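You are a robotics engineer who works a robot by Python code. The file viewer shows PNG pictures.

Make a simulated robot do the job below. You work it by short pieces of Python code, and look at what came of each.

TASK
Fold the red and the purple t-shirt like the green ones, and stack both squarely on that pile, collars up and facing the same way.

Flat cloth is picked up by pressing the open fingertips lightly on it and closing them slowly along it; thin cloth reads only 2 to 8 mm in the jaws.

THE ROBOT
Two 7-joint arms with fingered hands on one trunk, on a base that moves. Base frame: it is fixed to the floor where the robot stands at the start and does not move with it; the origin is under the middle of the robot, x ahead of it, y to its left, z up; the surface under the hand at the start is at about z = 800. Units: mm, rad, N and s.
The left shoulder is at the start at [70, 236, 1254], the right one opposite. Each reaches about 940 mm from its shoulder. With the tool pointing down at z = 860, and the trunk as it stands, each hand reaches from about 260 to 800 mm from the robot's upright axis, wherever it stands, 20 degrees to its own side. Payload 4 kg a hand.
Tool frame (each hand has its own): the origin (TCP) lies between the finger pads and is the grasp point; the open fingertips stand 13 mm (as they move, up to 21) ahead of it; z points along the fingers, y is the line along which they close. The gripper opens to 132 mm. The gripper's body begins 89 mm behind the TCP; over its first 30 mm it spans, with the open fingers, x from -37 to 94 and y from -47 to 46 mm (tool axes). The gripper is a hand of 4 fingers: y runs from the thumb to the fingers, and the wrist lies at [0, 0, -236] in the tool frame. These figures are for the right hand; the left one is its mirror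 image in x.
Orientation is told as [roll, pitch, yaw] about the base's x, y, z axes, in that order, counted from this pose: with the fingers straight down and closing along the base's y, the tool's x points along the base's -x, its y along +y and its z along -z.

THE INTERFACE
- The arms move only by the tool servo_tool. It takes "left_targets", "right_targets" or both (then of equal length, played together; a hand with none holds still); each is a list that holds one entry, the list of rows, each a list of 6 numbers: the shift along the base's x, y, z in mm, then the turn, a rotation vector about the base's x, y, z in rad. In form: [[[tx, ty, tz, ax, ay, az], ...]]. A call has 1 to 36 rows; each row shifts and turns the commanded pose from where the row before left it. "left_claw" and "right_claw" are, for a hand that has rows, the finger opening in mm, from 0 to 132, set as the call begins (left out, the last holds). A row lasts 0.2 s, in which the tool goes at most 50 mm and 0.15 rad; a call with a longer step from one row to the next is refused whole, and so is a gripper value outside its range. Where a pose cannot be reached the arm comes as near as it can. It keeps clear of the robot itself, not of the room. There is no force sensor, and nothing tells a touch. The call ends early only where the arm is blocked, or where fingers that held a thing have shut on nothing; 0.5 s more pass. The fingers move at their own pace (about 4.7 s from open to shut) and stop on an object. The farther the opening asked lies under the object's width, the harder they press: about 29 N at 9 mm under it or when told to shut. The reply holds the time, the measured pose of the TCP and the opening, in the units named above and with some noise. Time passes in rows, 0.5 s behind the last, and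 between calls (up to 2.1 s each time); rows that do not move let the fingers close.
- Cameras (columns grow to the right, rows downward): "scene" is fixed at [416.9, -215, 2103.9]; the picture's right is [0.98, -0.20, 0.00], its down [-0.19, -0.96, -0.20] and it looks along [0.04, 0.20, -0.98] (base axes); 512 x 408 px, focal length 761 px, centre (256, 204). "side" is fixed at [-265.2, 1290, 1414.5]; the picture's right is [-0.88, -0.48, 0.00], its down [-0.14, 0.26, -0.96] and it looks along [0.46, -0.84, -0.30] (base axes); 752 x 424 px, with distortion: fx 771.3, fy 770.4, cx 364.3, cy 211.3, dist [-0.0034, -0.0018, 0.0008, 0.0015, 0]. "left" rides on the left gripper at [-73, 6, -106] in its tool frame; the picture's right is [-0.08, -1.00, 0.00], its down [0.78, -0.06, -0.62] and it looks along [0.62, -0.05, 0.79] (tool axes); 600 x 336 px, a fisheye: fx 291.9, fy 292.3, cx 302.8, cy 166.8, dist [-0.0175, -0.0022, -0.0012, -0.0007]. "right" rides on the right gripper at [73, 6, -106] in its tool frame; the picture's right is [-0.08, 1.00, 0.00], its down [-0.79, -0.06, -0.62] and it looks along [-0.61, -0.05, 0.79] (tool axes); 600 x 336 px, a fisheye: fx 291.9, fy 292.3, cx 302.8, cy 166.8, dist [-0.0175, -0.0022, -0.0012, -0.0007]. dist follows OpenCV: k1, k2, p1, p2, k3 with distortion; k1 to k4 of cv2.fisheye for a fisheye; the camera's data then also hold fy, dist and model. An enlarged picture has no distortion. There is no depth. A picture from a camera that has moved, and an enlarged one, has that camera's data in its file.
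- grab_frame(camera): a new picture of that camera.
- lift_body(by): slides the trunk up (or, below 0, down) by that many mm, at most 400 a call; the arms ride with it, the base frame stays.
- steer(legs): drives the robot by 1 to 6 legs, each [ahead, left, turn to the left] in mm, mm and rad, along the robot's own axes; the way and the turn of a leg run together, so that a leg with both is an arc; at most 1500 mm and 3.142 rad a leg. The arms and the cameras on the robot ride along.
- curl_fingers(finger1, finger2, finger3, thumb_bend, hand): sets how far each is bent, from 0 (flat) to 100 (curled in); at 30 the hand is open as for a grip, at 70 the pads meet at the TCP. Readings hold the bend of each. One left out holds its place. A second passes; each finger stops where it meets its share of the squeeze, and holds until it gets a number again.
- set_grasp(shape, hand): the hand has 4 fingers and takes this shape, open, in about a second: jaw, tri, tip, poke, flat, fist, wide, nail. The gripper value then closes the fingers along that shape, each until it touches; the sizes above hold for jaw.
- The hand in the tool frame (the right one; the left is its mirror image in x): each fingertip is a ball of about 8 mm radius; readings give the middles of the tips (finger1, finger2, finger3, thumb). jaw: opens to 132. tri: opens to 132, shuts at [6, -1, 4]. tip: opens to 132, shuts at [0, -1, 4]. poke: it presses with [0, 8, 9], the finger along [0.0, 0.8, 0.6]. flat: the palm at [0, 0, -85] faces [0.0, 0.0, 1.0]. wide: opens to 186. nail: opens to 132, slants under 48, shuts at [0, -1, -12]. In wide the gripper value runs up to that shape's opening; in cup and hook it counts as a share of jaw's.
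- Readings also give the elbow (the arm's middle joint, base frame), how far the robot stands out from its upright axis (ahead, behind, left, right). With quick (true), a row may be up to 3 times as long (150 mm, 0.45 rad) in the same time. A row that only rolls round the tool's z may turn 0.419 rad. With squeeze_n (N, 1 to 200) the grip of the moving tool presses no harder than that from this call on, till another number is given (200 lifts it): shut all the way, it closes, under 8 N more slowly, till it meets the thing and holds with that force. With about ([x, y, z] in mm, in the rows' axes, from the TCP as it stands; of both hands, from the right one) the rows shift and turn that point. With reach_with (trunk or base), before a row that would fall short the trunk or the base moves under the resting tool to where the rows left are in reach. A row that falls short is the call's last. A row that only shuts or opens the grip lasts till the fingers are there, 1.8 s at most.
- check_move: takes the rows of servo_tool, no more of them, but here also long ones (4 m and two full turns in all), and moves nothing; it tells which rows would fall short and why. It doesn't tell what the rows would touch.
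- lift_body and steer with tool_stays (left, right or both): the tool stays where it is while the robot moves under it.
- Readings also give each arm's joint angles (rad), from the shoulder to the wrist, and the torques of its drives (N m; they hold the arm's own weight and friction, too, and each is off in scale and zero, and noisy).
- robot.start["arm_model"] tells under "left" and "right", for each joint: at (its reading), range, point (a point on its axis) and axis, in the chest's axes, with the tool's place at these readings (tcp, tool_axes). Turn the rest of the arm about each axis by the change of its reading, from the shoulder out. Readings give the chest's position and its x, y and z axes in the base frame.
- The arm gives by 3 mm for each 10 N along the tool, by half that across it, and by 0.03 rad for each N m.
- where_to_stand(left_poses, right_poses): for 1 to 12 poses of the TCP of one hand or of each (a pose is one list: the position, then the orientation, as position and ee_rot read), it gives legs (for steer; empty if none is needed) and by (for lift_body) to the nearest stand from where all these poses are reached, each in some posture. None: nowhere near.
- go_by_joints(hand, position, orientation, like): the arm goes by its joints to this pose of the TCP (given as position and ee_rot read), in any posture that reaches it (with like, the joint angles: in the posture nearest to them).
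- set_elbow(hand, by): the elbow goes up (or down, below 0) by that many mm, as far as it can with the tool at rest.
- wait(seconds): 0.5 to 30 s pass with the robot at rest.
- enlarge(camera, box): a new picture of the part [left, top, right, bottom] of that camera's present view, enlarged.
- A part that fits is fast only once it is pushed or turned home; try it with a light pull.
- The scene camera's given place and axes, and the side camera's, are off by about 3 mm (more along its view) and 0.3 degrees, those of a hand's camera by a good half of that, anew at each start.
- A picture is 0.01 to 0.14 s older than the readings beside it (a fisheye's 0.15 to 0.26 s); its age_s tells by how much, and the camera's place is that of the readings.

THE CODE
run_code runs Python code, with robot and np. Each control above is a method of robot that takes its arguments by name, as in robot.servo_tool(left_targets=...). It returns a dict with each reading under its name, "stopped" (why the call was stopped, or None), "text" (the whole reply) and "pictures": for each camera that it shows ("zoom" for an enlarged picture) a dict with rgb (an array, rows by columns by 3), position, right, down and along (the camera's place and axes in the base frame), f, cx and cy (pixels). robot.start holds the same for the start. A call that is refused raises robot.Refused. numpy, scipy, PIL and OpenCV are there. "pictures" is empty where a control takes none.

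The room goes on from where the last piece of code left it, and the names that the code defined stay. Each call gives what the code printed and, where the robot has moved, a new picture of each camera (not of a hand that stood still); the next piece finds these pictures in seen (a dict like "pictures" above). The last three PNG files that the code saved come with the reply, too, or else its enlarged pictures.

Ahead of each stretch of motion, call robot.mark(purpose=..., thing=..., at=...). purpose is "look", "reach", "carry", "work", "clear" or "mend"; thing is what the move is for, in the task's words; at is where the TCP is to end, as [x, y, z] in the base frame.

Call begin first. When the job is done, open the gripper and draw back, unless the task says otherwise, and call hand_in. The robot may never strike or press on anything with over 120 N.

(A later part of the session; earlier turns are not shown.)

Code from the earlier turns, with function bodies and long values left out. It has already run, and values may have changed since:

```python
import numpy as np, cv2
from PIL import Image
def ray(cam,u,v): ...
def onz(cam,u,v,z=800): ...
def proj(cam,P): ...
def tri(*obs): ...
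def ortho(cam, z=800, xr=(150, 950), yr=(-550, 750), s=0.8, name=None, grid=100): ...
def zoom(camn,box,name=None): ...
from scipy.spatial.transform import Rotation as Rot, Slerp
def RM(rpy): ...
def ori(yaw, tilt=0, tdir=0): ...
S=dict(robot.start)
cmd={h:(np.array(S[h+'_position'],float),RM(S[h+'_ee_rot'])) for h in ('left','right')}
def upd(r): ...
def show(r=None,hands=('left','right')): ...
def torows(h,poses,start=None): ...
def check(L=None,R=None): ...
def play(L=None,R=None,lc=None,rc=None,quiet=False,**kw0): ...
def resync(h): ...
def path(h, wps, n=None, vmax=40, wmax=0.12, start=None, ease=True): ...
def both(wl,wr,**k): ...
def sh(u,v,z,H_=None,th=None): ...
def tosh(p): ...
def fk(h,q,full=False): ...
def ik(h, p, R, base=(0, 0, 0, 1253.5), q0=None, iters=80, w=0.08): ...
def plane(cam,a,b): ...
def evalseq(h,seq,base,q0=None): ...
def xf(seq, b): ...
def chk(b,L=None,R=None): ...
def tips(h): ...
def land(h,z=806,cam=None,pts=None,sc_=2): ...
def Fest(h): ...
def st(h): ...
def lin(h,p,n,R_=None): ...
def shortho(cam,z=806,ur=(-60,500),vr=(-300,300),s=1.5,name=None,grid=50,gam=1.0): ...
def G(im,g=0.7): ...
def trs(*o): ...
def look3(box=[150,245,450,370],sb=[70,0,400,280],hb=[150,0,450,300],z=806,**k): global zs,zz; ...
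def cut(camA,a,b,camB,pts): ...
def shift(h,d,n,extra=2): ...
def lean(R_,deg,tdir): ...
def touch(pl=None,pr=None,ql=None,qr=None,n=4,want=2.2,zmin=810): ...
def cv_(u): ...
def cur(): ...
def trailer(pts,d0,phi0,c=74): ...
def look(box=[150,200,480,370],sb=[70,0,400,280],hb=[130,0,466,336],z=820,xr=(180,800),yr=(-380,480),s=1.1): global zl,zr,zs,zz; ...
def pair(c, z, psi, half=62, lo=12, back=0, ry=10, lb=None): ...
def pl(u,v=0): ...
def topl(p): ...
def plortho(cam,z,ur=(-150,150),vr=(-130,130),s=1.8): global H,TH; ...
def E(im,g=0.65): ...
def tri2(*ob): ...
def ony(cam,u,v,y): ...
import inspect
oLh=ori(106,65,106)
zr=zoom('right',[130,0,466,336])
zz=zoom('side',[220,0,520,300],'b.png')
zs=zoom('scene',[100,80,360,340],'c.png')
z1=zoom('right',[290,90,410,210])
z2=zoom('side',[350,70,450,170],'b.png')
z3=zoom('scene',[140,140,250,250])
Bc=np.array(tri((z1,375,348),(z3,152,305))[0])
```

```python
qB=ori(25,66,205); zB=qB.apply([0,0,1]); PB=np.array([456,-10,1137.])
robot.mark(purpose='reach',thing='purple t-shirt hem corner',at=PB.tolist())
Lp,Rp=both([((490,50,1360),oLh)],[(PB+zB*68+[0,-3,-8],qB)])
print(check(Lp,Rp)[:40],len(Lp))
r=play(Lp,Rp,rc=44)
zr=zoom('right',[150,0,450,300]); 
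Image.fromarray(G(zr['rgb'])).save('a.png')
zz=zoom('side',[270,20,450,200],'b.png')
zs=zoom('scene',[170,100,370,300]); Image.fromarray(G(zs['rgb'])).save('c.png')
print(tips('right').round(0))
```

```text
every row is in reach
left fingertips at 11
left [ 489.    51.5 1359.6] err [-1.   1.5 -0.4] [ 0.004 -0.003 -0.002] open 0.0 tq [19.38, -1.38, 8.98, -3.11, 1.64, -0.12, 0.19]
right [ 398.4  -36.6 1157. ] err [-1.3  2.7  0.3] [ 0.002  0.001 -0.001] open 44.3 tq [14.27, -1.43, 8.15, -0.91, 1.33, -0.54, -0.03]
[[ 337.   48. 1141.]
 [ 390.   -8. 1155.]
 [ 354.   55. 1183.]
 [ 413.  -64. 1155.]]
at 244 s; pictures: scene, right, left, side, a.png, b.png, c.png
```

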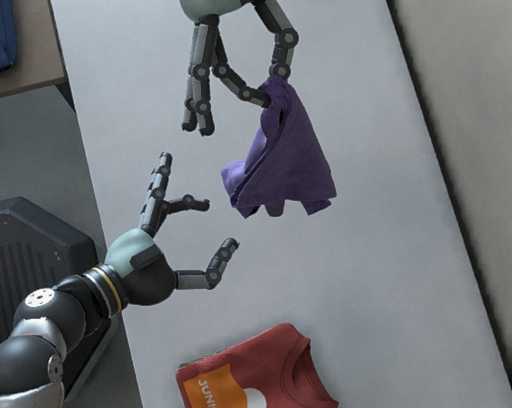

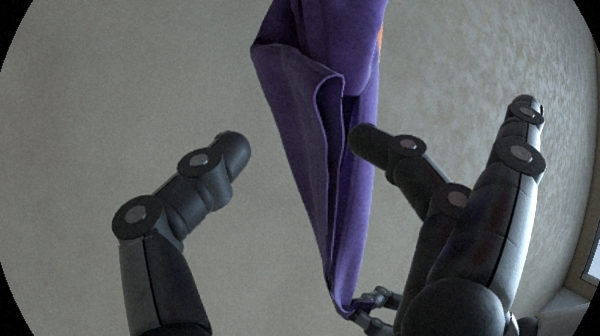

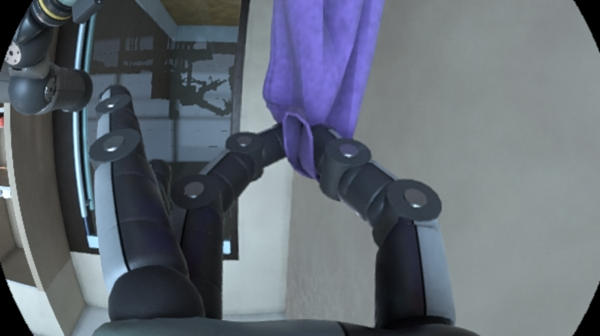

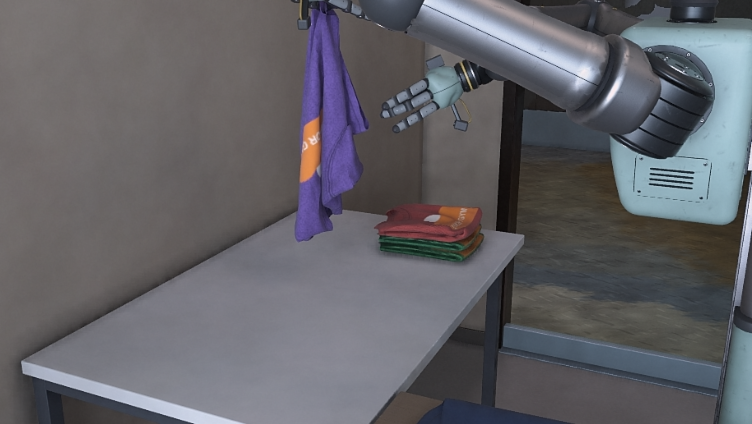

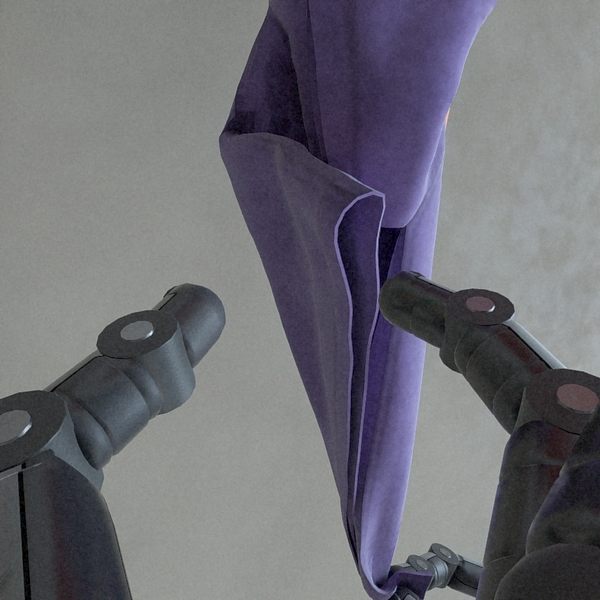

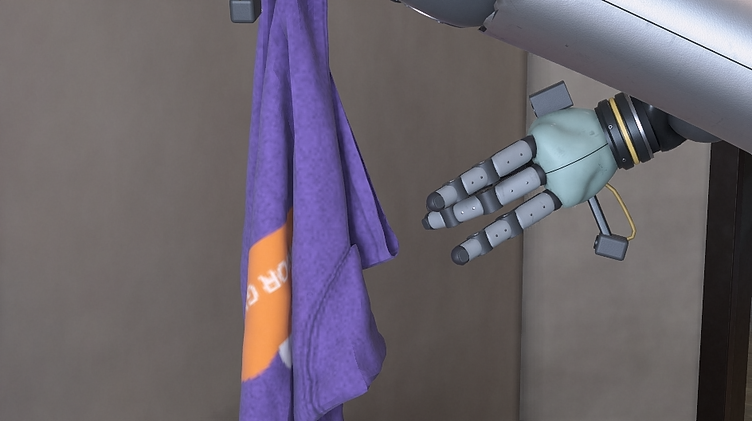

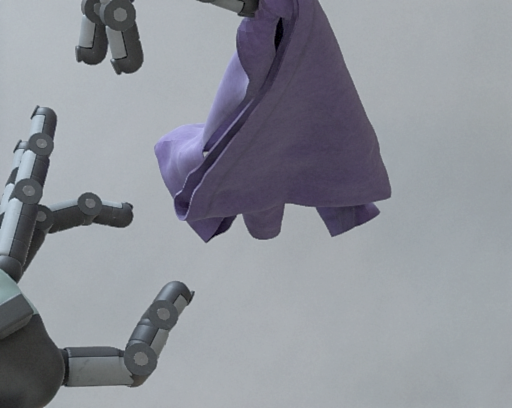

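```python
print('B',tri2((zr,378,193),(zs,178,214),(zz,396,255)), tri2((zr,378,193),(zs,178,214)))
print('front lip',tri2((zr,340,215),(zs,186,219)))
print('back lip',tri2((zr,384,200),(zs,175,203)))
print('C',tri2((zr,220,135),(zs,390,195)))
# hem edges: intersect camera rays with scene-curve
for nm,u,curve in (('front',(350,300),[(186,219),(192,195),(205,172),(222,148),(245,118)]),('back',(375,310),[(175,203),(186,180),(205,157),(228,125)])):
    o,d=ray(zr,*u); best=None
    cv=np.array(curve,float); cv=np.vstack([np.linspace(a,b,20) for a,b in zip(cv,cv[1:])])
    for t in np.arange(100,260,1.):
        p=o+d*t; e=np.linalg.norm(cv-proj(zs,p),axis=1).min()
        if best is None or e<best[0]: best=(e,p)
    print(nm,best[0].round(1),best[1].round(0))
T=tips('right'); print([proj(zs,t).round(0) for t in T],[proj(zr,t).round(0) for t in T],[proj(zz,t).round(0) for t in T])
```

```text
B ([424.9, -4.8, 1124.6], [6.7, 7.1, 3.5]) ([422.3, -6.0, 1123.5], [6.5, 6.5])
front lip ([428.4, -14.2, 1130.1], [3.4, 3.4])
back lip ([422.8, -1.0, 1126.1], [4.4, 4.4])
C ([568.8, -16.3, 1077.2], [1.5, 1.5])
front 0.3 [4.460e+02 1.000e+00 1.164e+03]
back 0.4 [ 460.   22. 1173.]
[array([ 24., 146.]), array([120., 209.]), array([ 40., 113.]), array([173., 289.])] [array([766., 226.]), array([414., 295.]), array([676., 380.]), array([201., 311.])] [array([467., 258.]), array([439., 223.]), array([444., 204.]), array([445., 211.])]
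at 244 s; pictures: none, as the robot has not moved
```

```python
PB=np.array([453,-3,1137.])
robot.mark(purpose='reach',thing='purple t-shirt hem corner',at=PB.tolist())
Rp=path('right',[((416,-13,1150),qB),(PB,qB)],vmax=18)
r=play(None,Rp)
zr=zoom('right',[200,50,400,250]); 
Image.fromarray(G(zr['rgb'])).save('a.png')
zz=zoom('side',[310,70,410,170],'b.png')
zs=zoom('scene',[200,140,320,260]); Image.fromarray(G(zs['rgb'])).save('c.png')
print(tips('right').round(0))
```

```text
right [ 4.5210e+02 -8.0000e-01  1.1372e+03] err [-0.9  2.2  0.2] [ 0.002  0.001 -0.001] open 44.3 tq [16.96, -0.06, 9.11, 0.38, 1.39, -0.41, 0.08]
[[ 391.   84. 1121.]
 [ 444.   28. 1135.]
 [ 408.   91. 1163.]
 [ 467.  -29. 1135.]]
at 247 s; pictures: scene, right, side, a.png, b.png, c.png
```

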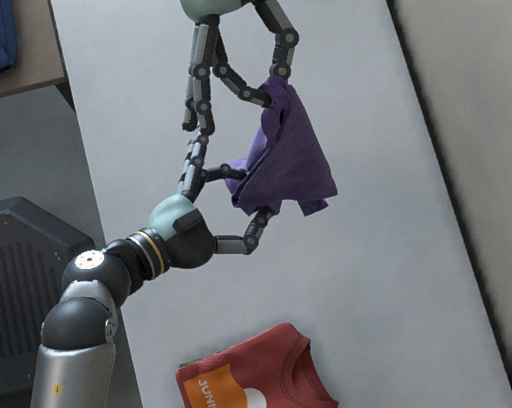

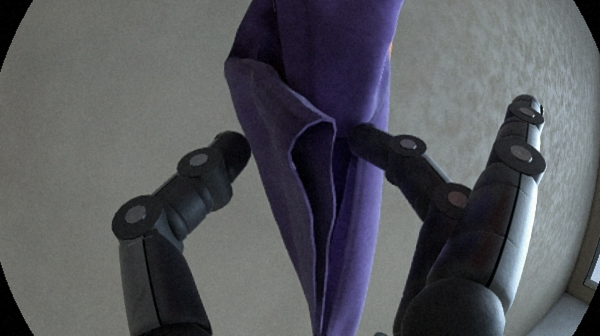

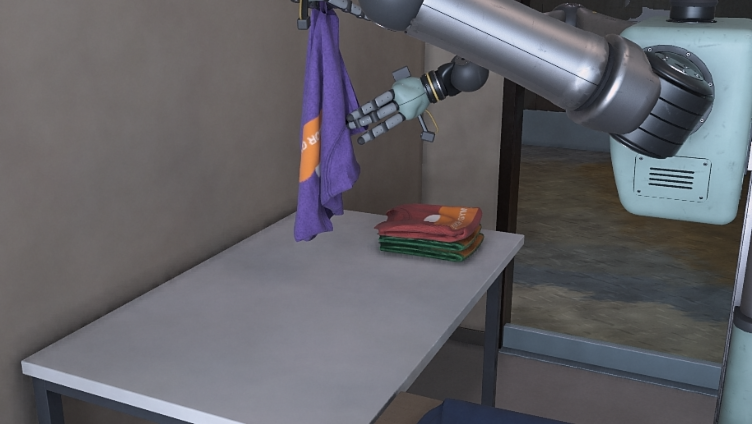

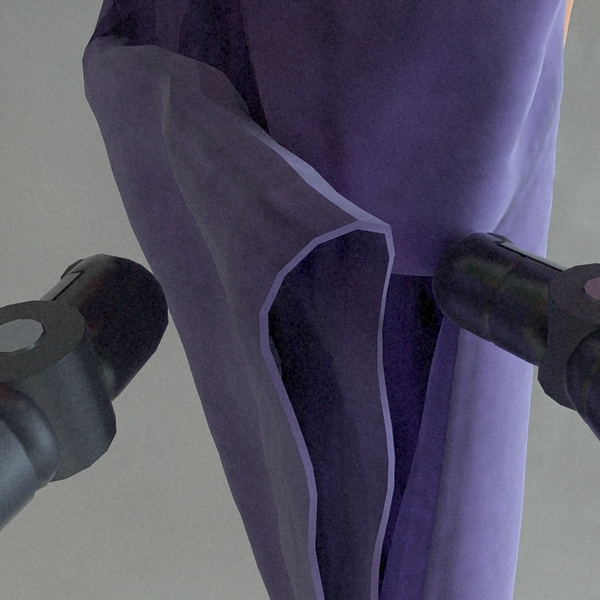

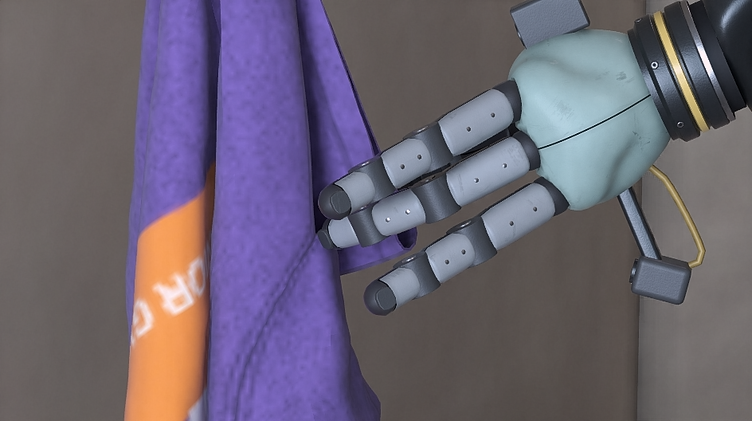

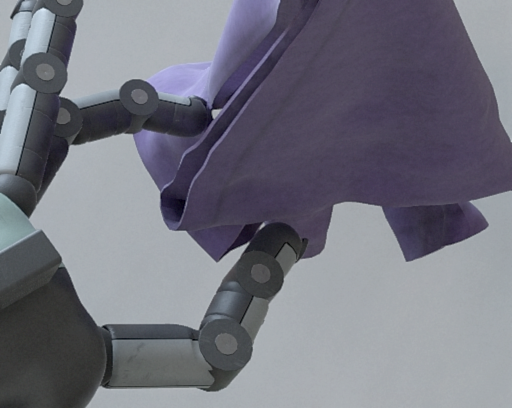

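```python
T=tips('right'); mid=(T[1]+T[3])/2
print('mid',mid.round(1))
for nm,c in (('zs',zs),('zr',zr),('zz',zz)): print(nm,[proj(c,t).round(0) for t in (T[1],T[3],mid)])
print('corner',tri2((zr,375,225),(zs,170,226),(zz,408,247)),tri2((zr,375,225),(zz,408,247)),tri2((zr,375,225),(zs,170,226)))
# seam: right-camera rays against the side-camera seam line
sv=np.linspace([408,250],[340,274],60)
for u in ((320,190),(270,140),(245,100)):
    o,d=ray(zr,*u); best=min(((np.linalg.norm(sv-proj(zz,o+d*t),axis=1).min(),t) for t in np.arange(80,260,.5)))
    p=o+d*best[1]; print(u,round(best[0],1),p.round(0),proj(zs,p).round(0))
```

```text
mid [ 4.5550e+02 -2.0000e-01  1.1352e+03]
zs [array([186., 106.]), array([274., 235.]), array([230., 170.])]
zr [array([490., 274.]), array([125., 302.]), array([307., 288.])]
zz [array([347., 237.]), array([363., 212.]), array([355., 225.])]
corner ([428.8, -7.8, 1123.8], [6.3, 6.7, 3.5]) ([428.7, -1.2, 1125.2], [1.9, 1.9]) ([426.2, -8.8, 1121.8], [6.0, 6.0])
(320, 190) 0.3 [ 4.450e+02 -1.000e+00  1.119e+03] [204. 188.]
(270, 140) 0.5 [ 4.640e+02 -1.000e+00  1.111e+03] [253. 182.]
(245, 100) 13.2 [ 466.   -5. 1104.] [258. 193.]
at 247 s; pictures: none, as the robot has not moved
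```

```python
r=play(None,[cmd['right']],rc=0)
zr=zoom('right',[200,50,400,250]); 
Image.fromarray(G(zr['rgb'])).save('a.png')
zs=zoom('scene',[200,140,320,260]); Image.fromarray(G(zs['rgb'])).save('c.png')
# plan the spread (no motion)
def two(cx,cy,z,half,tl=25,tr=25,back=0,yl=92,yr=90):
    return (np.array([cx,cy+half,z],float),lean(ori(yl,tl,90),back,180)),(np.array([cx,cy-half,z],float),lean(ori(yr,tr,270),back,180))
a=two(430,70,1330,135,50,40,10); 
wl=[((470,120,1345),ori(100,60,102)),a[0]]; wr=[((440,-40,1235),lean(ori(55,20,270),40,190)),a[1]]
Lp,Rp=both(wl,wr); print(len(Lp),check(Lp,Rp)[:200])
print([round(np.linalg.norm(l[0]-r_[0])) for l,r_ in zip(Lp,Rp)])
```

```text
right [ 4.5250e+02 -4.0000e-01  1.1373e+03] err [-0.5  2.6  0.3] [0.003 0.001 0.001] open 0.0 tq [16.99, -1.14, 9.01, -0.19, 1.32, -0.57, 0.17]
13 every row is in reach
left fingertips at the last pose, as now bent (base frame): [[344.0, 220.0, 1300.0], [421.0, 200.0, 1324.0], [351.0, 186.0, 1334.0], [438.0, 202.0, 1328.0]]
right fingertips at t
[227, 218, 209, 203, 201, 202, 207, 214, 225, 237, 252, 264, 270]
at 251 s; pictures: scene, right, side, a.png, c.png
```

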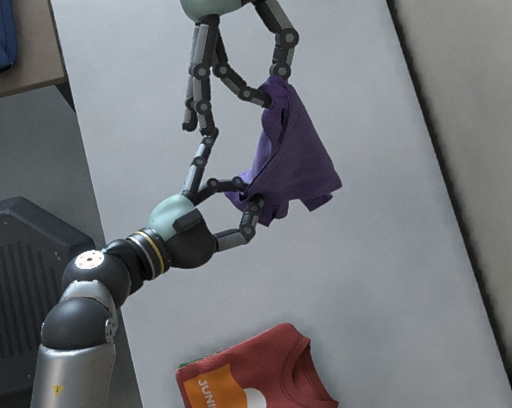

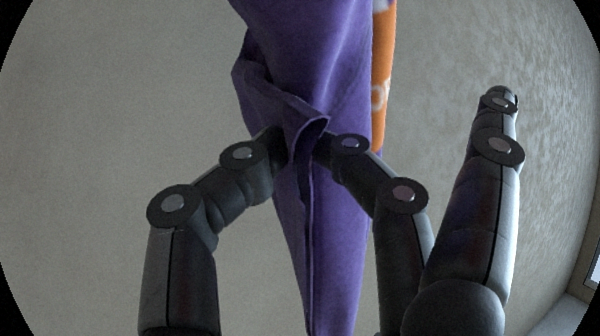

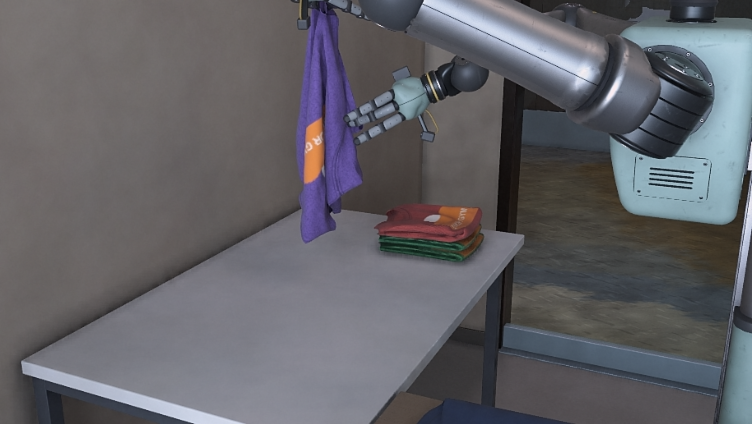

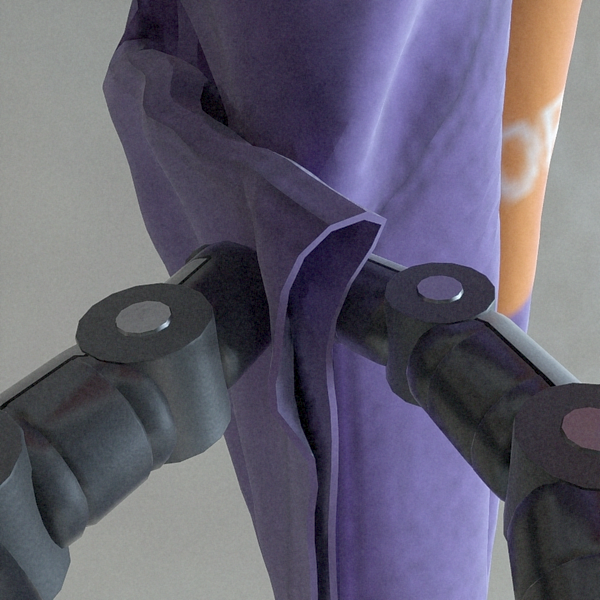

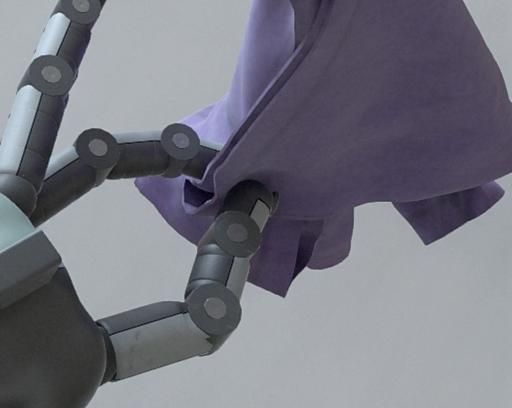

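```python
for tl,bk in ((15,10),(20,20),(25,25)):
    a=two(400,70,1290,128,tl,tl,bk)
    wl=[((460,120,1335),lean(ori(100,45,100),bk/2,180)),a[0]]; wr=[((430,-40,1210),lean(ori(55,10,270),45,190)),a[1]]
    Lp,Rp=both(wl,wr); print(tl,bk,len(Lp),check(Lp,Rp)[:200])
    print([round(np.linalg.norm(l[0]-r_[0])) for l,r_ in zip(Lp,Rp)])
    for x in (150,):
        b_=two(x,70,1260,140,tl,tl,0); c_=two(x,70,960,140,tl,tl,0)
        L2=Lp[1::2]+[a[0]]+path('left',[b_[0],c_[0]],start=a[0],n=10); R2=Rp[1::2]+[a[1]]+path('right',[b_[1],c_[1]],start=a[1],n=10)
        print('   ',x,' | '.join(l[:220] for l in check(L2,R2).split('\n') if 'fingertips' not in l))
```

```text
15 10 15 every row is in reach
left fingertips at the last pose, as now bent (base frame): [[312.0, 219.0, 1270.0], [392.0, 197.0, 1282.0], [324.0, 173.0, 1279.0], [408.0, 198.0, 1287.0]]
right fingertips at t
[229, 222, 215, 211, 209, 209, 210, 213, 217, 223, 230, 238, 247, 253, 256]
    150 right hand would fall short: row 16, 17, 18 (row 16: joint 4 at its end (1 is at the shoulder); short by 39.0 mm and 0.0 rad; the last pose is in reach with the trunk moved by 50.0 mm; with reach_with the robot looks for
20 20 14 every row is in reach
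left fingertips at the last pose, as now bent (base frame): [[317.0, 218.0, 1254.0], [393.0, 196.0, 1281.0], [326.0, 173.0, 1268.0], [408.0, 197.0, 1288.0]]
right fingertips at t
[229, 223, 216, 212, 209, 208, 210, 213, 218, 225, 233, 243, 252, 256]
    150 right hand would fall short: row 16, 17, 18 (row 16: joint 4, 5 at its end (1 is at the shoulder); short by 53.0 mm and 0.0 rad; the last pose is in reach with the trunk moved by 50.0 mm; with reach_with the robot looks 
25 25 14 every row is in reach
left fingertips at the last pose, as now bent (base frame): [[321.0, 218.0, 1245.0], [394.0, 196.0, 1281.0], [327.0, 174.0, 1264.0], [409.0, 197.0, 1289.0]]
right fingertips at t
[229, 223, 217, 212, 208, 207, 207, 210, 214, 221, 230, 241, 251, 256]
    150 right hand would fall short: row 16, 17, 18 (row 16: joint 4 at its end (1 is at the shoulder); short by 72.0 mm and 0.0 rad; the last pose is in reach with the trunk moved by 50.0 mm; with reach_with the robot looks for
at 251 s; pictures: scene, side
```

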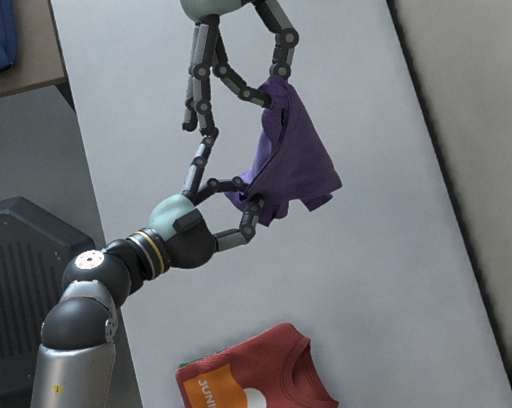

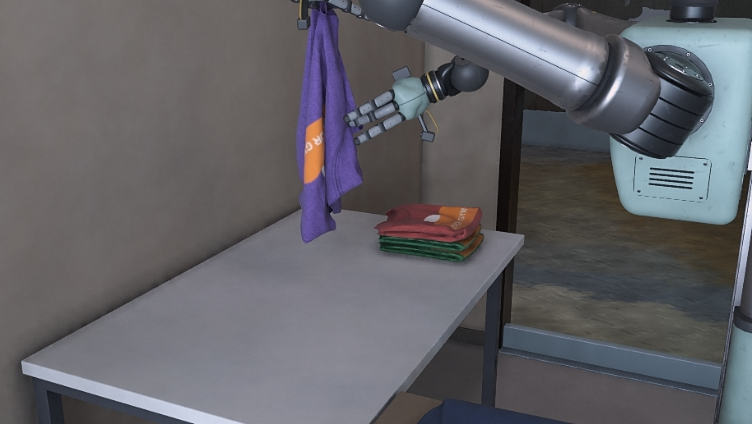

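```python
a=two(400,70,1300,126,15,15,10)
wl=[((460,125,1340),lean(ori(100,42,100),5,180)),a[0]]; wr=[((430,-45,1215),lean(ori(55,10,270),42,190)),a[1]]
Lp,Rp=both(wl,wr,vmax=25,wmax=0.1)
robot.mark(purpose='work',thing='purple t-shirt (spread by its hem)',at=a[1][0].tolist())
r=play(Lp,Rp)
zl=zoom('left',[130,0,466,336]); zr=zoom('right',[130,0,466,336])
Image.fromarray(G(np.hstack([zl['rgb'],zr['rgb']]))).save('a.png')
zz=zoom('side',[230,0,500,270],'b.png')
zs=zoom('scene',[90,30,350,290]); Image.fromarray(G(zs['rgb'])).save('c.png')
```

```text
left [ 399.8  197.1 1300.3] err [-0.2  1.1  0.3] [ 0.002  0.002 -0.   ] open 0.0 tq [16.16, -1.45, 5.04, -6.46, 0.49, -0.05, 0.07]
right [ 398.7  -53.7 1300. ] err [-1.3  2.3  0. ] [ 0.    -0.002 -0.005] open 0.0 tq [17.2, -0.81, 6.51, -5.01, 0.56, 0.1, 0.17]
at 257 s; pictures: scene, right, left, side, a.png, b.png, c.png
```

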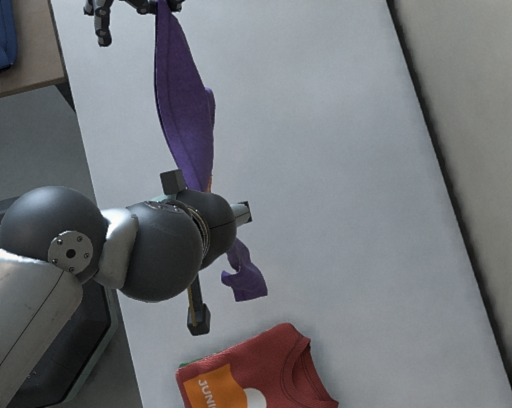

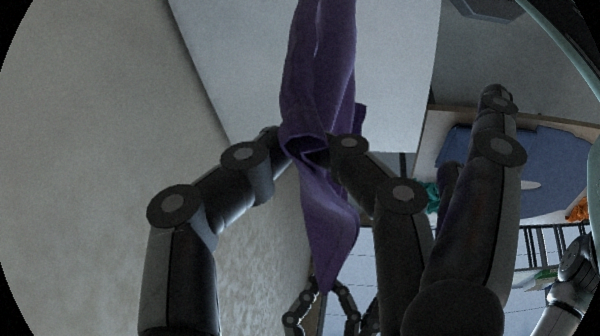

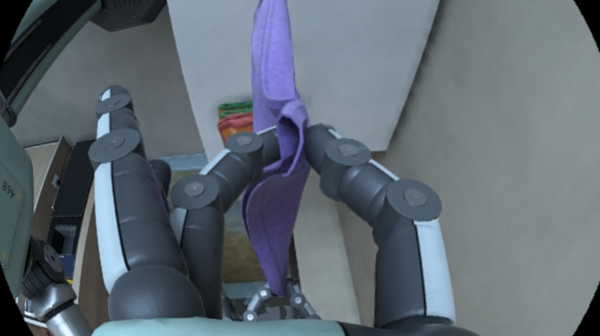

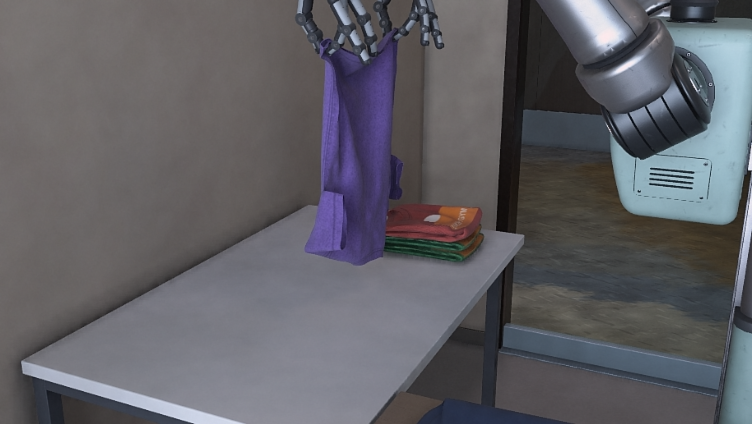

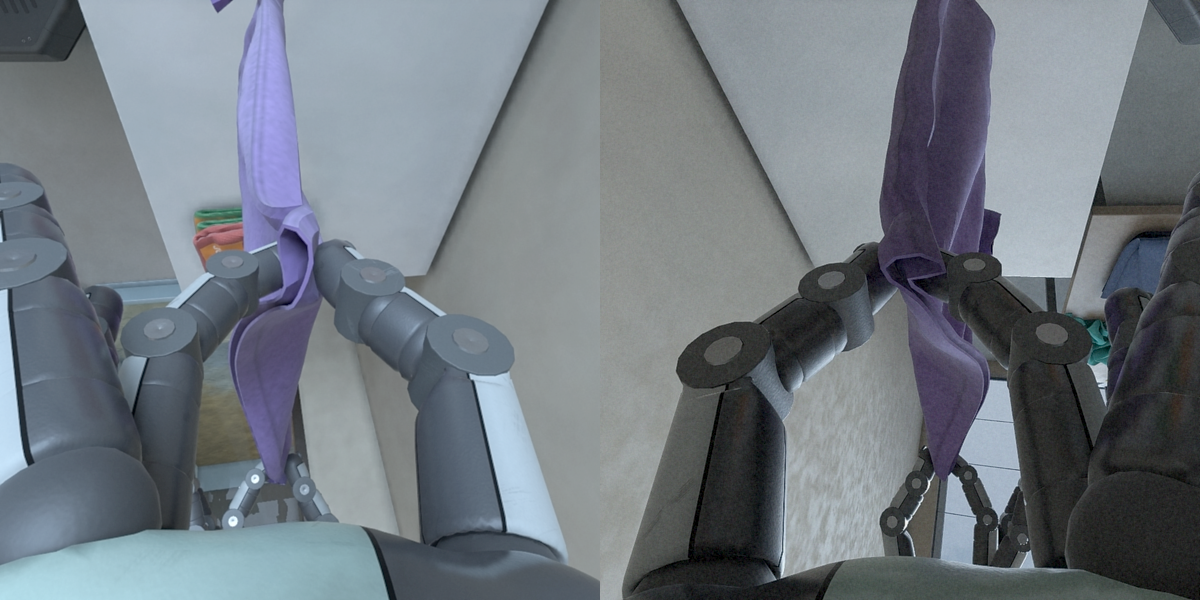

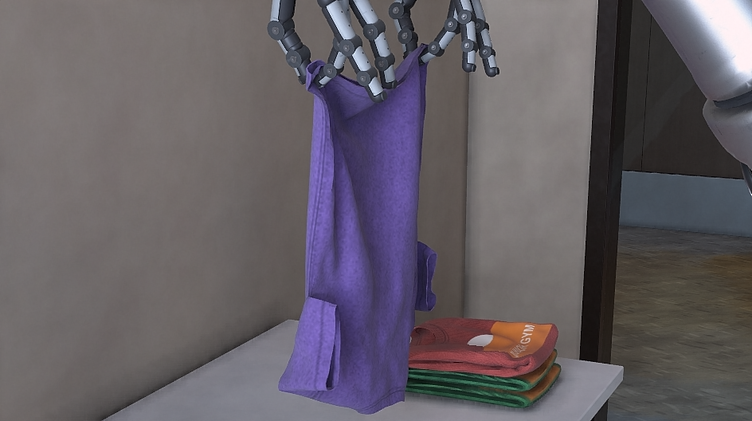

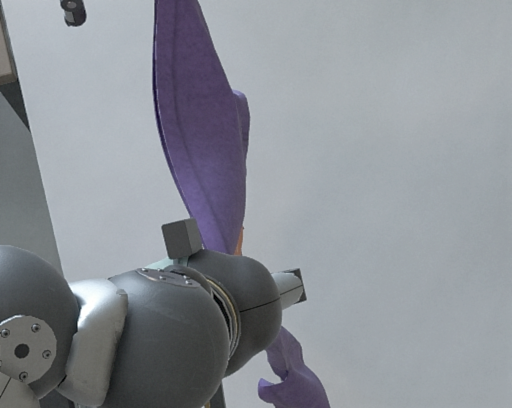

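```python
def onx(cam,u,v,x):
    o,d=ray(cam,u,v); return (o+d*(x-o[0])/d[0]).round(0)
for x in (380,400,420): print(x,'collar',onx(zz,365,413,x),'Lsh',onx(zz,280,390,x),'Rsh',onx(zz,404,400,x))
sc=robot.grab_frame(camera='scene')['pictures']['scene']
print('R sleeve',tri2((zz,436,255),(sc,236,301)),tri2((zz,428,310),(sc,267,294)))
def two2(cx,cy,z,half,psi=4,t=15,back=0):
    a=np.radians(psi); l=np.array([-np.sin(a),np.cos(a)])
    return (np.r_[np.array([cx,cy])+half*l,z],lean(ori(90+psi,t,90+psi),back,180+psi)),(np.r_[np.array([cx,cy])-half*l,z],lean(ori(90+psi,t,270+psi),back,180+psi))
W=[two2(215,105,1255,138,t=10),two2(250,108,1200,138,t=10),two2(400,118,1075,138,t=10),two2(560,129,915,138,t=10),two2(670,137,825,138,t=8,back=0)]
for b in ((-190,41,0.05,1255),(-120,41,0.1,1255),(-70,41,0.12,1255),(-40,30,0.12,1255),(-18,22,0.2,1255)):
    print(b,chk(b,[w[0] for w in W],[w[1] for w in W]))
```

```text
380 collar [380. 127. 898.] Lsh [380. 308. 986.] Rsh [380.  25. 881.]
400 collar [400.  90. 882.] Lsh [400. 278. 973.] Rsh [400. -14. 865.]
420 collar [420.  54. 866.] Lsh [420. 248. 959.] Rsh [420. -54. 848.]
R sleeve ([408.2, -127.8, 1033.2], [2.7, 2.7]) ([439.0, -127.9, 953.3], [15.2, 15.2])
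(-190, 41, 0.05, 1255) left hand would fall short: row 4, 5 (row 4: joint 3 at its end (1 is at the shoulder); short by 13.0 mm and 0.0 rad; no clear posture reaches the last pose from here; it | right hand would fall short: row 4, 5 (row 4: joint 3 at its end (1 is at the shoulder); short by 29.0 mm and 0.0 rad; no clear posture reaches the last pose from here; i
(-120, 41, 0.1, 1255) left hand would fall short: row 5 (row 5: joint 3 at its end (1 is at the shoulder); short by 85.0 mm and 0.035 rad; no clear posture reaches the last pose from here; it  | right hand would fall short: row 5 (row 5: joint 3 at its end (1 is at the shoulder); short by 72.0 mm and 0.035 rad; no clear posture reaches the last pose from here; it
(-70, 41, 0.12, 1255) left hand would fall short: row 5 (row 5: joint 3 at its end (1 is at the shoulder); short by 34.0 mm and 0.017 rad; the last pose is in reach with the trunk moved by -50 | right hand would fall short: row 5 (row 5: joint 3 at its end (1 is at the shoulder); short by 13.0 mm and 0.0 rad; another posture of the arm reaches the last pose; with
(-40, 30, 0.12, 1255) every row is in reach
(-18, 22, 0.2, 1255) right hand would fall short: row 1, 2 (row 1: the arm would meet the robot's body; short by 16.0 mm and 0.017 rad; another posture of the arm reaches the last pose; with
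at 257 s; pictures: scene, side
```

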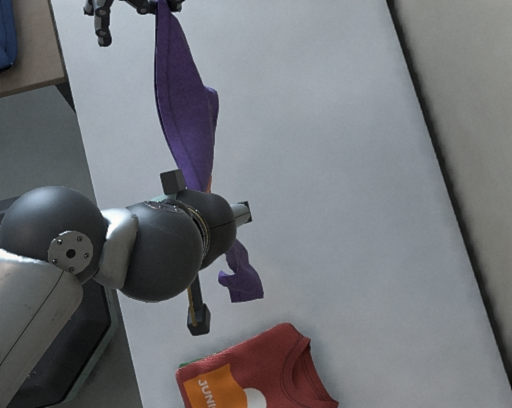

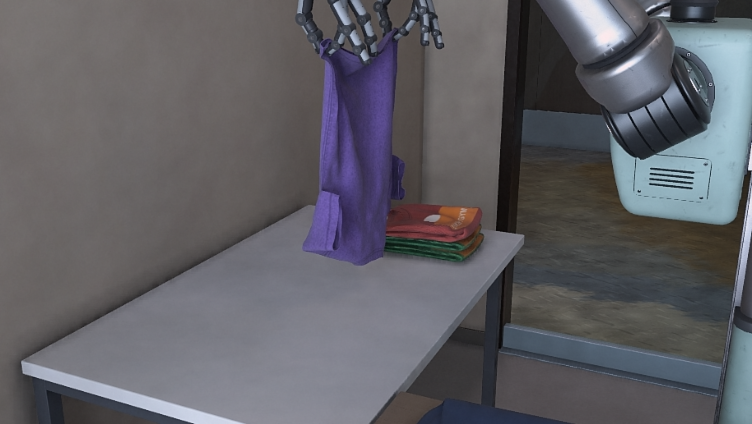

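```python
robot.mark(purpose='carry',thing='purple t-shirt',at=[232,-33,1262])
cx,cy,ch=S['robot x, y, heading']; tx,ty,th=-42,30,0.12
d=Rot.from_euler('z',-(ch+th)/2).apply([tx-cx,ty-cy,0])
r=robot.steer(legs=[[float(d[0]),float(d[1]),th-ch]],tool_stays='both'); upd(r); print(r['stopped'],S['robot x, y, heading'],S['chest position'])
resync('left'); resync('right'); show()
a=two2(222,105,1262,137,t=10)
Lp,Rp=both([a[0]],[a[1]],vmax=18)
t=check(Lp,Rp); print(len(Lp),t[:250])
if 'every' in t:
    r=play(Lp,Rp)
zl=zoom('left',[130,0,466,336]); zr=zoom('right',[130,0,466,336])
Image.fromarray(G(np.hstack([zl['rgb'],zr['rgb']]))).save('a.png')
zz=zoom('side',[300,20,600,320],'b.png')
```

```text
None [-49.0, 31.6, 0.121] [-43.7, 32.2, 1254.7]
left [ 395.2  198.7 1300.6] err [0. 0. 0.] [0. 0. 0.] open 0.0 tq [10.44, -3.09, 5.74, -6.55, 0.65, -0.18, 0.11]
right [ 394.9  -52.8 1299.7] err [0. 0. 0.] [0. 0. 0.] open 0.0 tq [10.16, -4.65, 6.37, -5.51, 0.49, -0.08, 0.0]
13 every row is in reach
left fingertips at the last pose, as now bent (base frame): [[123.0, 258.0, 1259.0], [204.0, 240.0, 1255.0], [138.0, 213.0, 1262.0], [221.0, 241.0, 1257.0]]
right fingertips at the last pose, as now bent (base frame): [[145.0, -
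left [ 213.1  241.4 1262.5] err [ 0.7 -0.3  0.5] [-0.004  0.002 -0.004] open 0.0 tq [5.38, -6.63, 3.52, -8.02, 0.2, 0.13, 0.1]
right [ 231.8  -31.3 1261.8] err [ 0.2  0.4 -0.2] [-0.002 -0.    -0.002] open 0.0 tq [6.52, -2.84, 3.93, -6.55, 0.27, 0.05, -0.01]
at 265 s; pictures: scene, right, left, side, a.png, b.png
```

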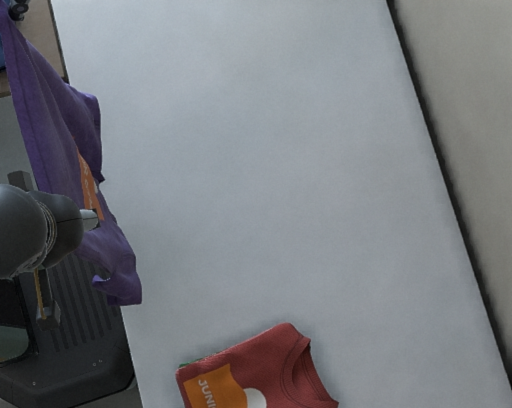

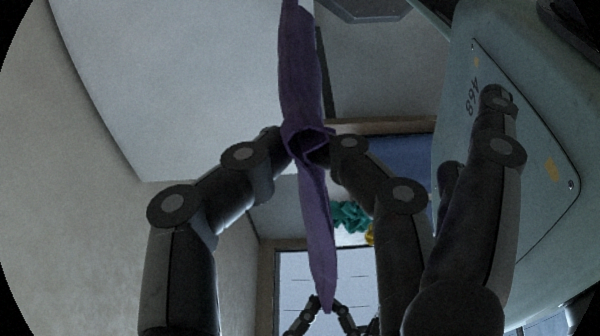

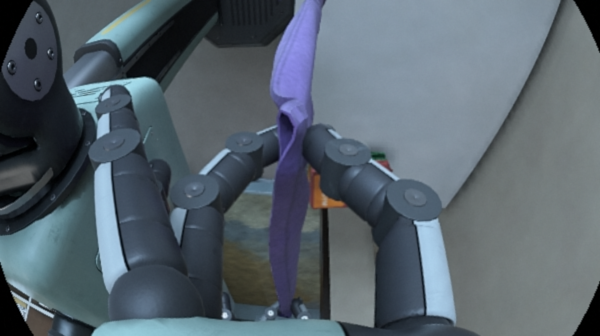

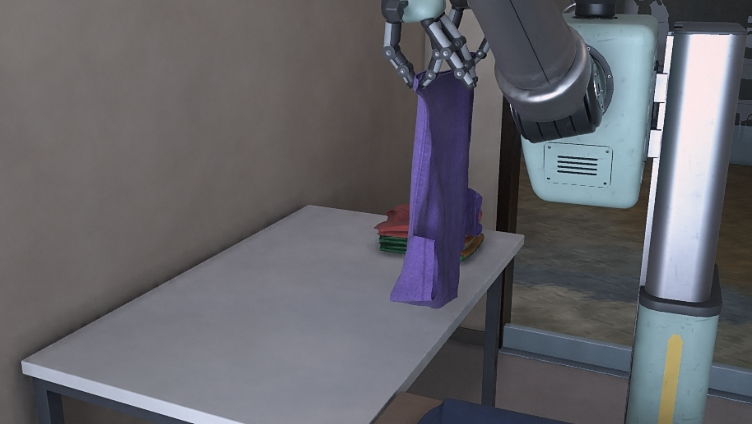

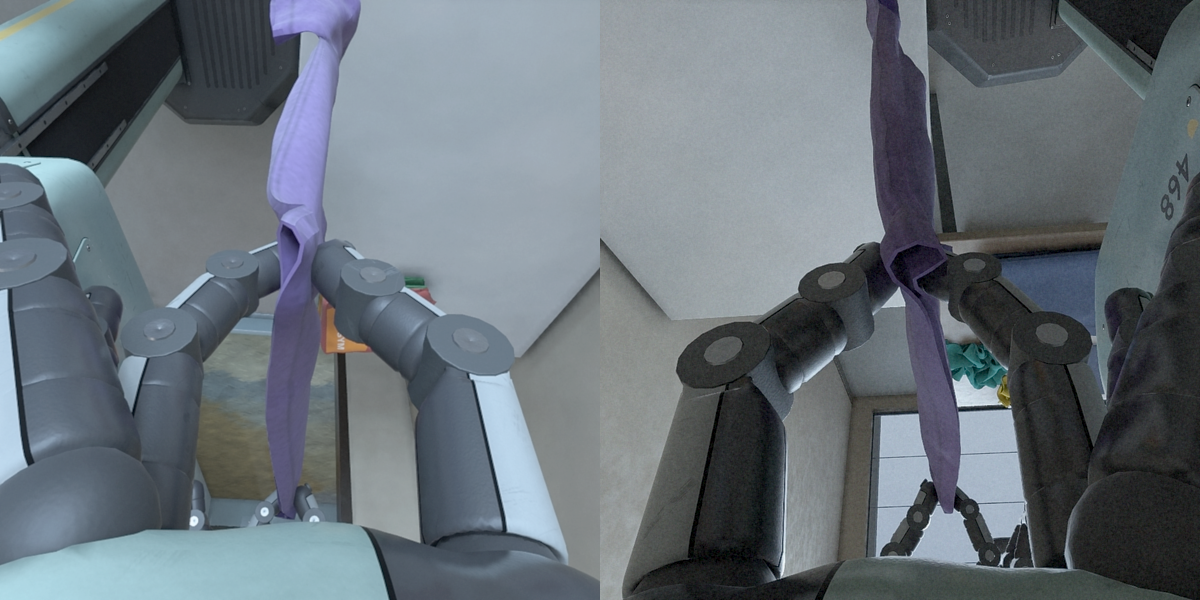

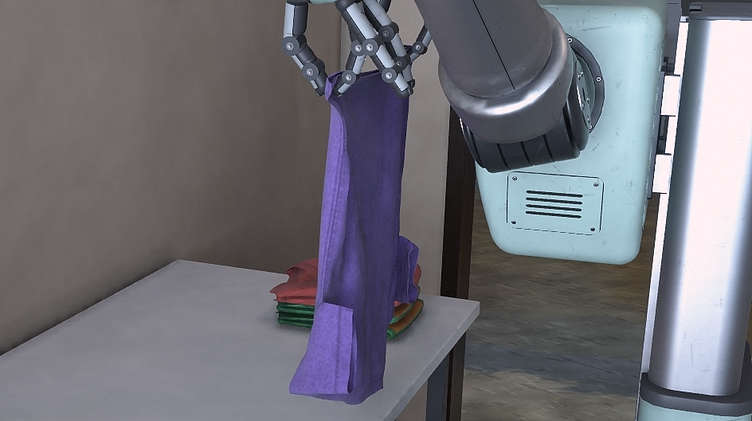

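```python
W=[two2(242,107,1228,138,t=10),two2(280,110,1186,138.5,t=10),two2(408,119,1072,139,t=10),two2(556,129,918,139,t=8),two2(618,133,856,139,t=7,back=-2),two2(680,137,830,139,t=6,back=-3)]
Lp,Rp=both([w[0] for w in W],[w[1] for w in W],vmax=26)
t=check(Lp,Rp); print(len(Lp),' | '.join(l[:250] for l in t.split('\n') if 'fingertips' not in l))
if 'every' in t:
    robot.mark(purpose='work',thing='purple t-shirt (lay it face down)',at=W[-1][1][0].tolist())
    r=play(Lp,Rp)
    look(box=[100,200,500,424],sb=[70,0,440,330],z=808,xr=(180,800),yr=(-250,480))
```

```text
27 left hand would fall short: row 25, 26, 27 (row 25: joint 3 at its end (1 is at the shoulder); short by 4.0 mm and 0.0 rad; the last pose is in reach with the trunk moved by -50.0 mm; with reach_with the robot looks for a place from which the rows ar | right hand would fall short: row 26, 27 (row 26: joint 3 at its end (1 is at the shoulder); short by 8.0 mm and 0.0 rad; another posture of the arm reaches the last pose; with reach_with the robot looks for a place from which the rows are in reach)
at 267 s; pictures: scene, side
```

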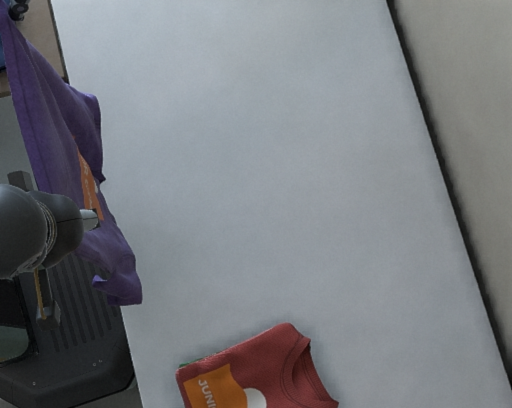

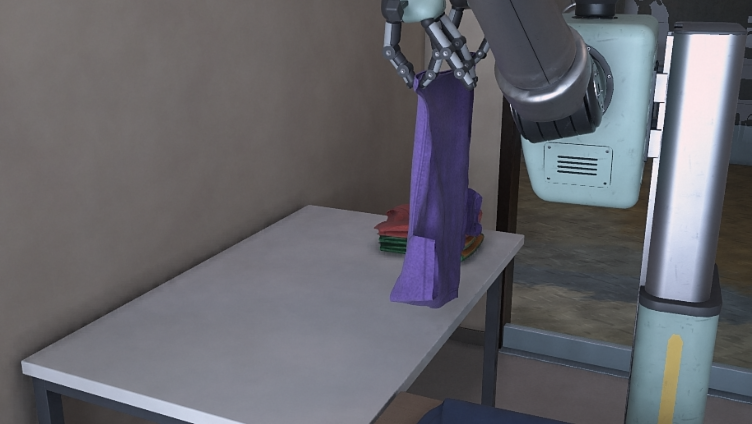

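```python
import types
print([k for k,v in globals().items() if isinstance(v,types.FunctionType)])
for k,v in list(globals().items()):
    if isinstance(v,Rot) and v.single:
        M=v.as_matrix(); z_=M[:,2]
        print(k,'yaw',round(np.degrees(np.arctan2(M[1,0],M[0,0]))),'tilt',round(np.degrees(np.arccos(min(1,z_[2])))),'dir',round(np.degrees(np.arctan2(z_[1],z_[0]))),end='; ')
print()
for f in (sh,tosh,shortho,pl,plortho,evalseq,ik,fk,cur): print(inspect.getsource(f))
```

```text
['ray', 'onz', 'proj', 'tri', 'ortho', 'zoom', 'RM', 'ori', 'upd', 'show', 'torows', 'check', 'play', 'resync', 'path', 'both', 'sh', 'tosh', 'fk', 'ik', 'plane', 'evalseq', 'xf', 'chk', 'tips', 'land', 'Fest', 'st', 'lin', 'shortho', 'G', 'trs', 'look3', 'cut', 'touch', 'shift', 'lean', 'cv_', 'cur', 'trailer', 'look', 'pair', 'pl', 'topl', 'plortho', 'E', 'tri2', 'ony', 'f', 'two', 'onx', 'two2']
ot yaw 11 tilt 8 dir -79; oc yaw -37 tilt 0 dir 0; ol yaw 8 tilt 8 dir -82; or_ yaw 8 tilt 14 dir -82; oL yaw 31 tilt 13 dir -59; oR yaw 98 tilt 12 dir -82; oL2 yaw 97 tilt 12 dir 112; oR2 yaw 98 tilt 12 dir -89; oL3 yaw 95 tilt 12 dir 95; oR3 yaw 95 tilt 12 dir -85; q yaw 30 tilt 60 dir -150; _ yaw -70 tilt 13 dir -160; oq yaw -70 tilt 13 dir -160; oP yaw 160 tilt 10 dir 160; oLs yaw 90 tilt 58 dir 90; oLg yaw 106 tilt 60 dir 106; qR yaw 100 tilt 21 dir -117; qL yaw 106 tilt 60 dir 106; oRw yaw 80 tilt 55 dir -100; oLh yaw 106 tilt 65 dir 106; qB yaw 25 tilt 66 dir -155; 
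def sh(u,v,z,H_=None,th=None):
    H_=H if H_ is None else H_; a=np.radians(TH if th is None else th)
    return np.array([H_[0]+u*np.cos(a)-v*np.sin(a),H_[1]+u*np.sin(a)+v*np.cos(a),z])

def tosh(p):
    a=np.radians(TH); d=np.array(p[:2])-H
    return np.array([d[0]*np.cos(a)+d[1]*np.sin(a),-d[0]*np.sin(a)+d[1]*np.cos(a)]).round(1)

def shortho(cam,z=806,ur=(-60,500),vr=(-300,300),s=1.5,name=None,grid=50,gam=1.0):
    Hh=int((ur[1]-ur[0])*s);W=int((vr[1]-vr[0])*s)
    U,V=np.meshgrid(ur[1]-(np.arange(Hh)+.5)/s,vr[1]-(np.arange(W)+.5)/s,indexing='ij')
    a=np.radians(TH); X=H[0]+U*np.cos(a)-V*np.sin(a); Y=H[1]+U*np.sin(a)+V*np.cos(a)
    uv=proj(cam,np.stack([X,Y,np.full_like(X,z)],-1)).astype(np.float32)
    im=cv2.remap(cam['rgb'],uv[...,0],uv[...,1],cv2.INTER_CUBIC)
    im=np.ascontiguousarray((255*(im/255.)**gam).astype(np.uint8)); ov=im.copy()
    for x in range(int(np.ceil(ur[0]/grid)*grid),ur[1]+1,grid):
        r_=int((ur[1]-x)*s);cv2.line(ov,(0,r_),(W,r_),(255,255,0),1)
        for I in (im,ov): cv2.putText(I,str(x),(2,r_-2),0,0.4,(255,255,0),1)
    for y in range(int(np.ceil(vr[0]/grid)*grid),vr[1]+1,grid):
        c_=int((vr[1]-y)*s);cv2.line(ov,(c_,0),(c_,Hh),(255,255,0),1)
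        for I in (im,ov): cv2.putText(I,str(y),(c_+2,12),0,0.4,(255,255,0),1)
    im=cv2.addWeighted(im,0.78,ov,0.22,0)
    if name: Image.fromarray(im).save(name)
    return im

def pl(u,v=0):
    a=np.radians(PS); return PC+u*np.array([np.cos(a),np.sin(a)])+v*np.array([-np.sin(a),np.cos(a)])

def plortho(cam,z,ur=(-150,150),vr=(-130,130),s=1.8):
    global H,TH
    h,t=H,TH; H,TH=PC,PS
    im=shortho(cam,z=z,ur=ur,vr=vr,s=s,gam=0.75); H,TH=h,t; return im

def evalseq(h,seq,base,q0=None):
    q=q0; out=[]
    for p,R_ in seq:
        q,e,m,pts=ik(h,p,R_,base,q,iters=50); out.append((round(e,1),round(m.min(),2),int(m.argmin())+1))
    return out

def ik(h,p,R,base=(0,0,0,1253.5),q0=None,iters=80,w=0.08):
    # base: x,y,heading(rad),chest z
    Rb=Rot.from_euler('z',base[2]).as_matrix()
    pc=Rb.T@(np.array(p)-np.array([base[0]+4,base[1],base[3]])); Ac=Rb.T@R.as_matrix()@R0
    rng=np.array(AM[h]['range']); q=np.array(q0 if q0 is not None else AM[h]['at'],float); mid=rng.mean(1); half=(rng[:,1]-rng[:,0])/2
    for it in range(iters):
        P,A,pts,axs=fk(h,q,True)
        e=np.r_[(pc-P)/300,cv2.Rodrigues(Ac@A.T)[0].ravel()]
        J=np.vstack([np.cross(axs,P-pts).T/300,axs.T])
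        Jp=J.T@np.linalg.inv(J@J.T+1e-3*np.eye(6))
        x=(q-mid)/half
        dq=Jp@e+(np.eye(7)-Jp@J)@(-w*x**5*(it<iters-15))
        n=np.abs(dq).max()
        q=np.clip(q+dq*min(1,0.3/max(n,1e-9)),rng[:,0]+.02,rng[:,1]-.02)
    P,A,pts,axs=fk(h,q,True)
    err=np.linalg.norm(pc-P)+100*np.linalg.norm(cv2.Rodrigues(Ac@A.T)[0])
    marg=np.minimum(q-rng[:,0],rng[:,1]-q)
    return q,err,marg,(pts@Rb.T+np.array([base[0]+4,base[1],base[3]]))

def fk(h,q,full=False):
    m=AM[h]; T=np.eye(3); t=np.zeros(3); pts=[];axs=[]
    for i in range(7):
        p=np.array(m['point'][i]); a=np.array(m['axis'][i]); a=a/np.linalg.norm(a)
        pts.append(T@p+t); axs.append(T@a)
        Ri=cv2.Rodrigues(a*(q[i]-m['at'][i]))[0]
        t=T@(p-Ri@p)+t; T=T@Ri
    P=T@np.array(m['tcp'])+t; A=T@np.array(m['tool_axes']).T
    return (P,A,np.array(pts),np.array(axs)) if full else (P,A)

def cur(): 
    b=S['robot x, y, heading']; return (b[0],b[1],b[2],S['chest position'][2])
at 267 s; pictures: none, as the robot has not moved
```

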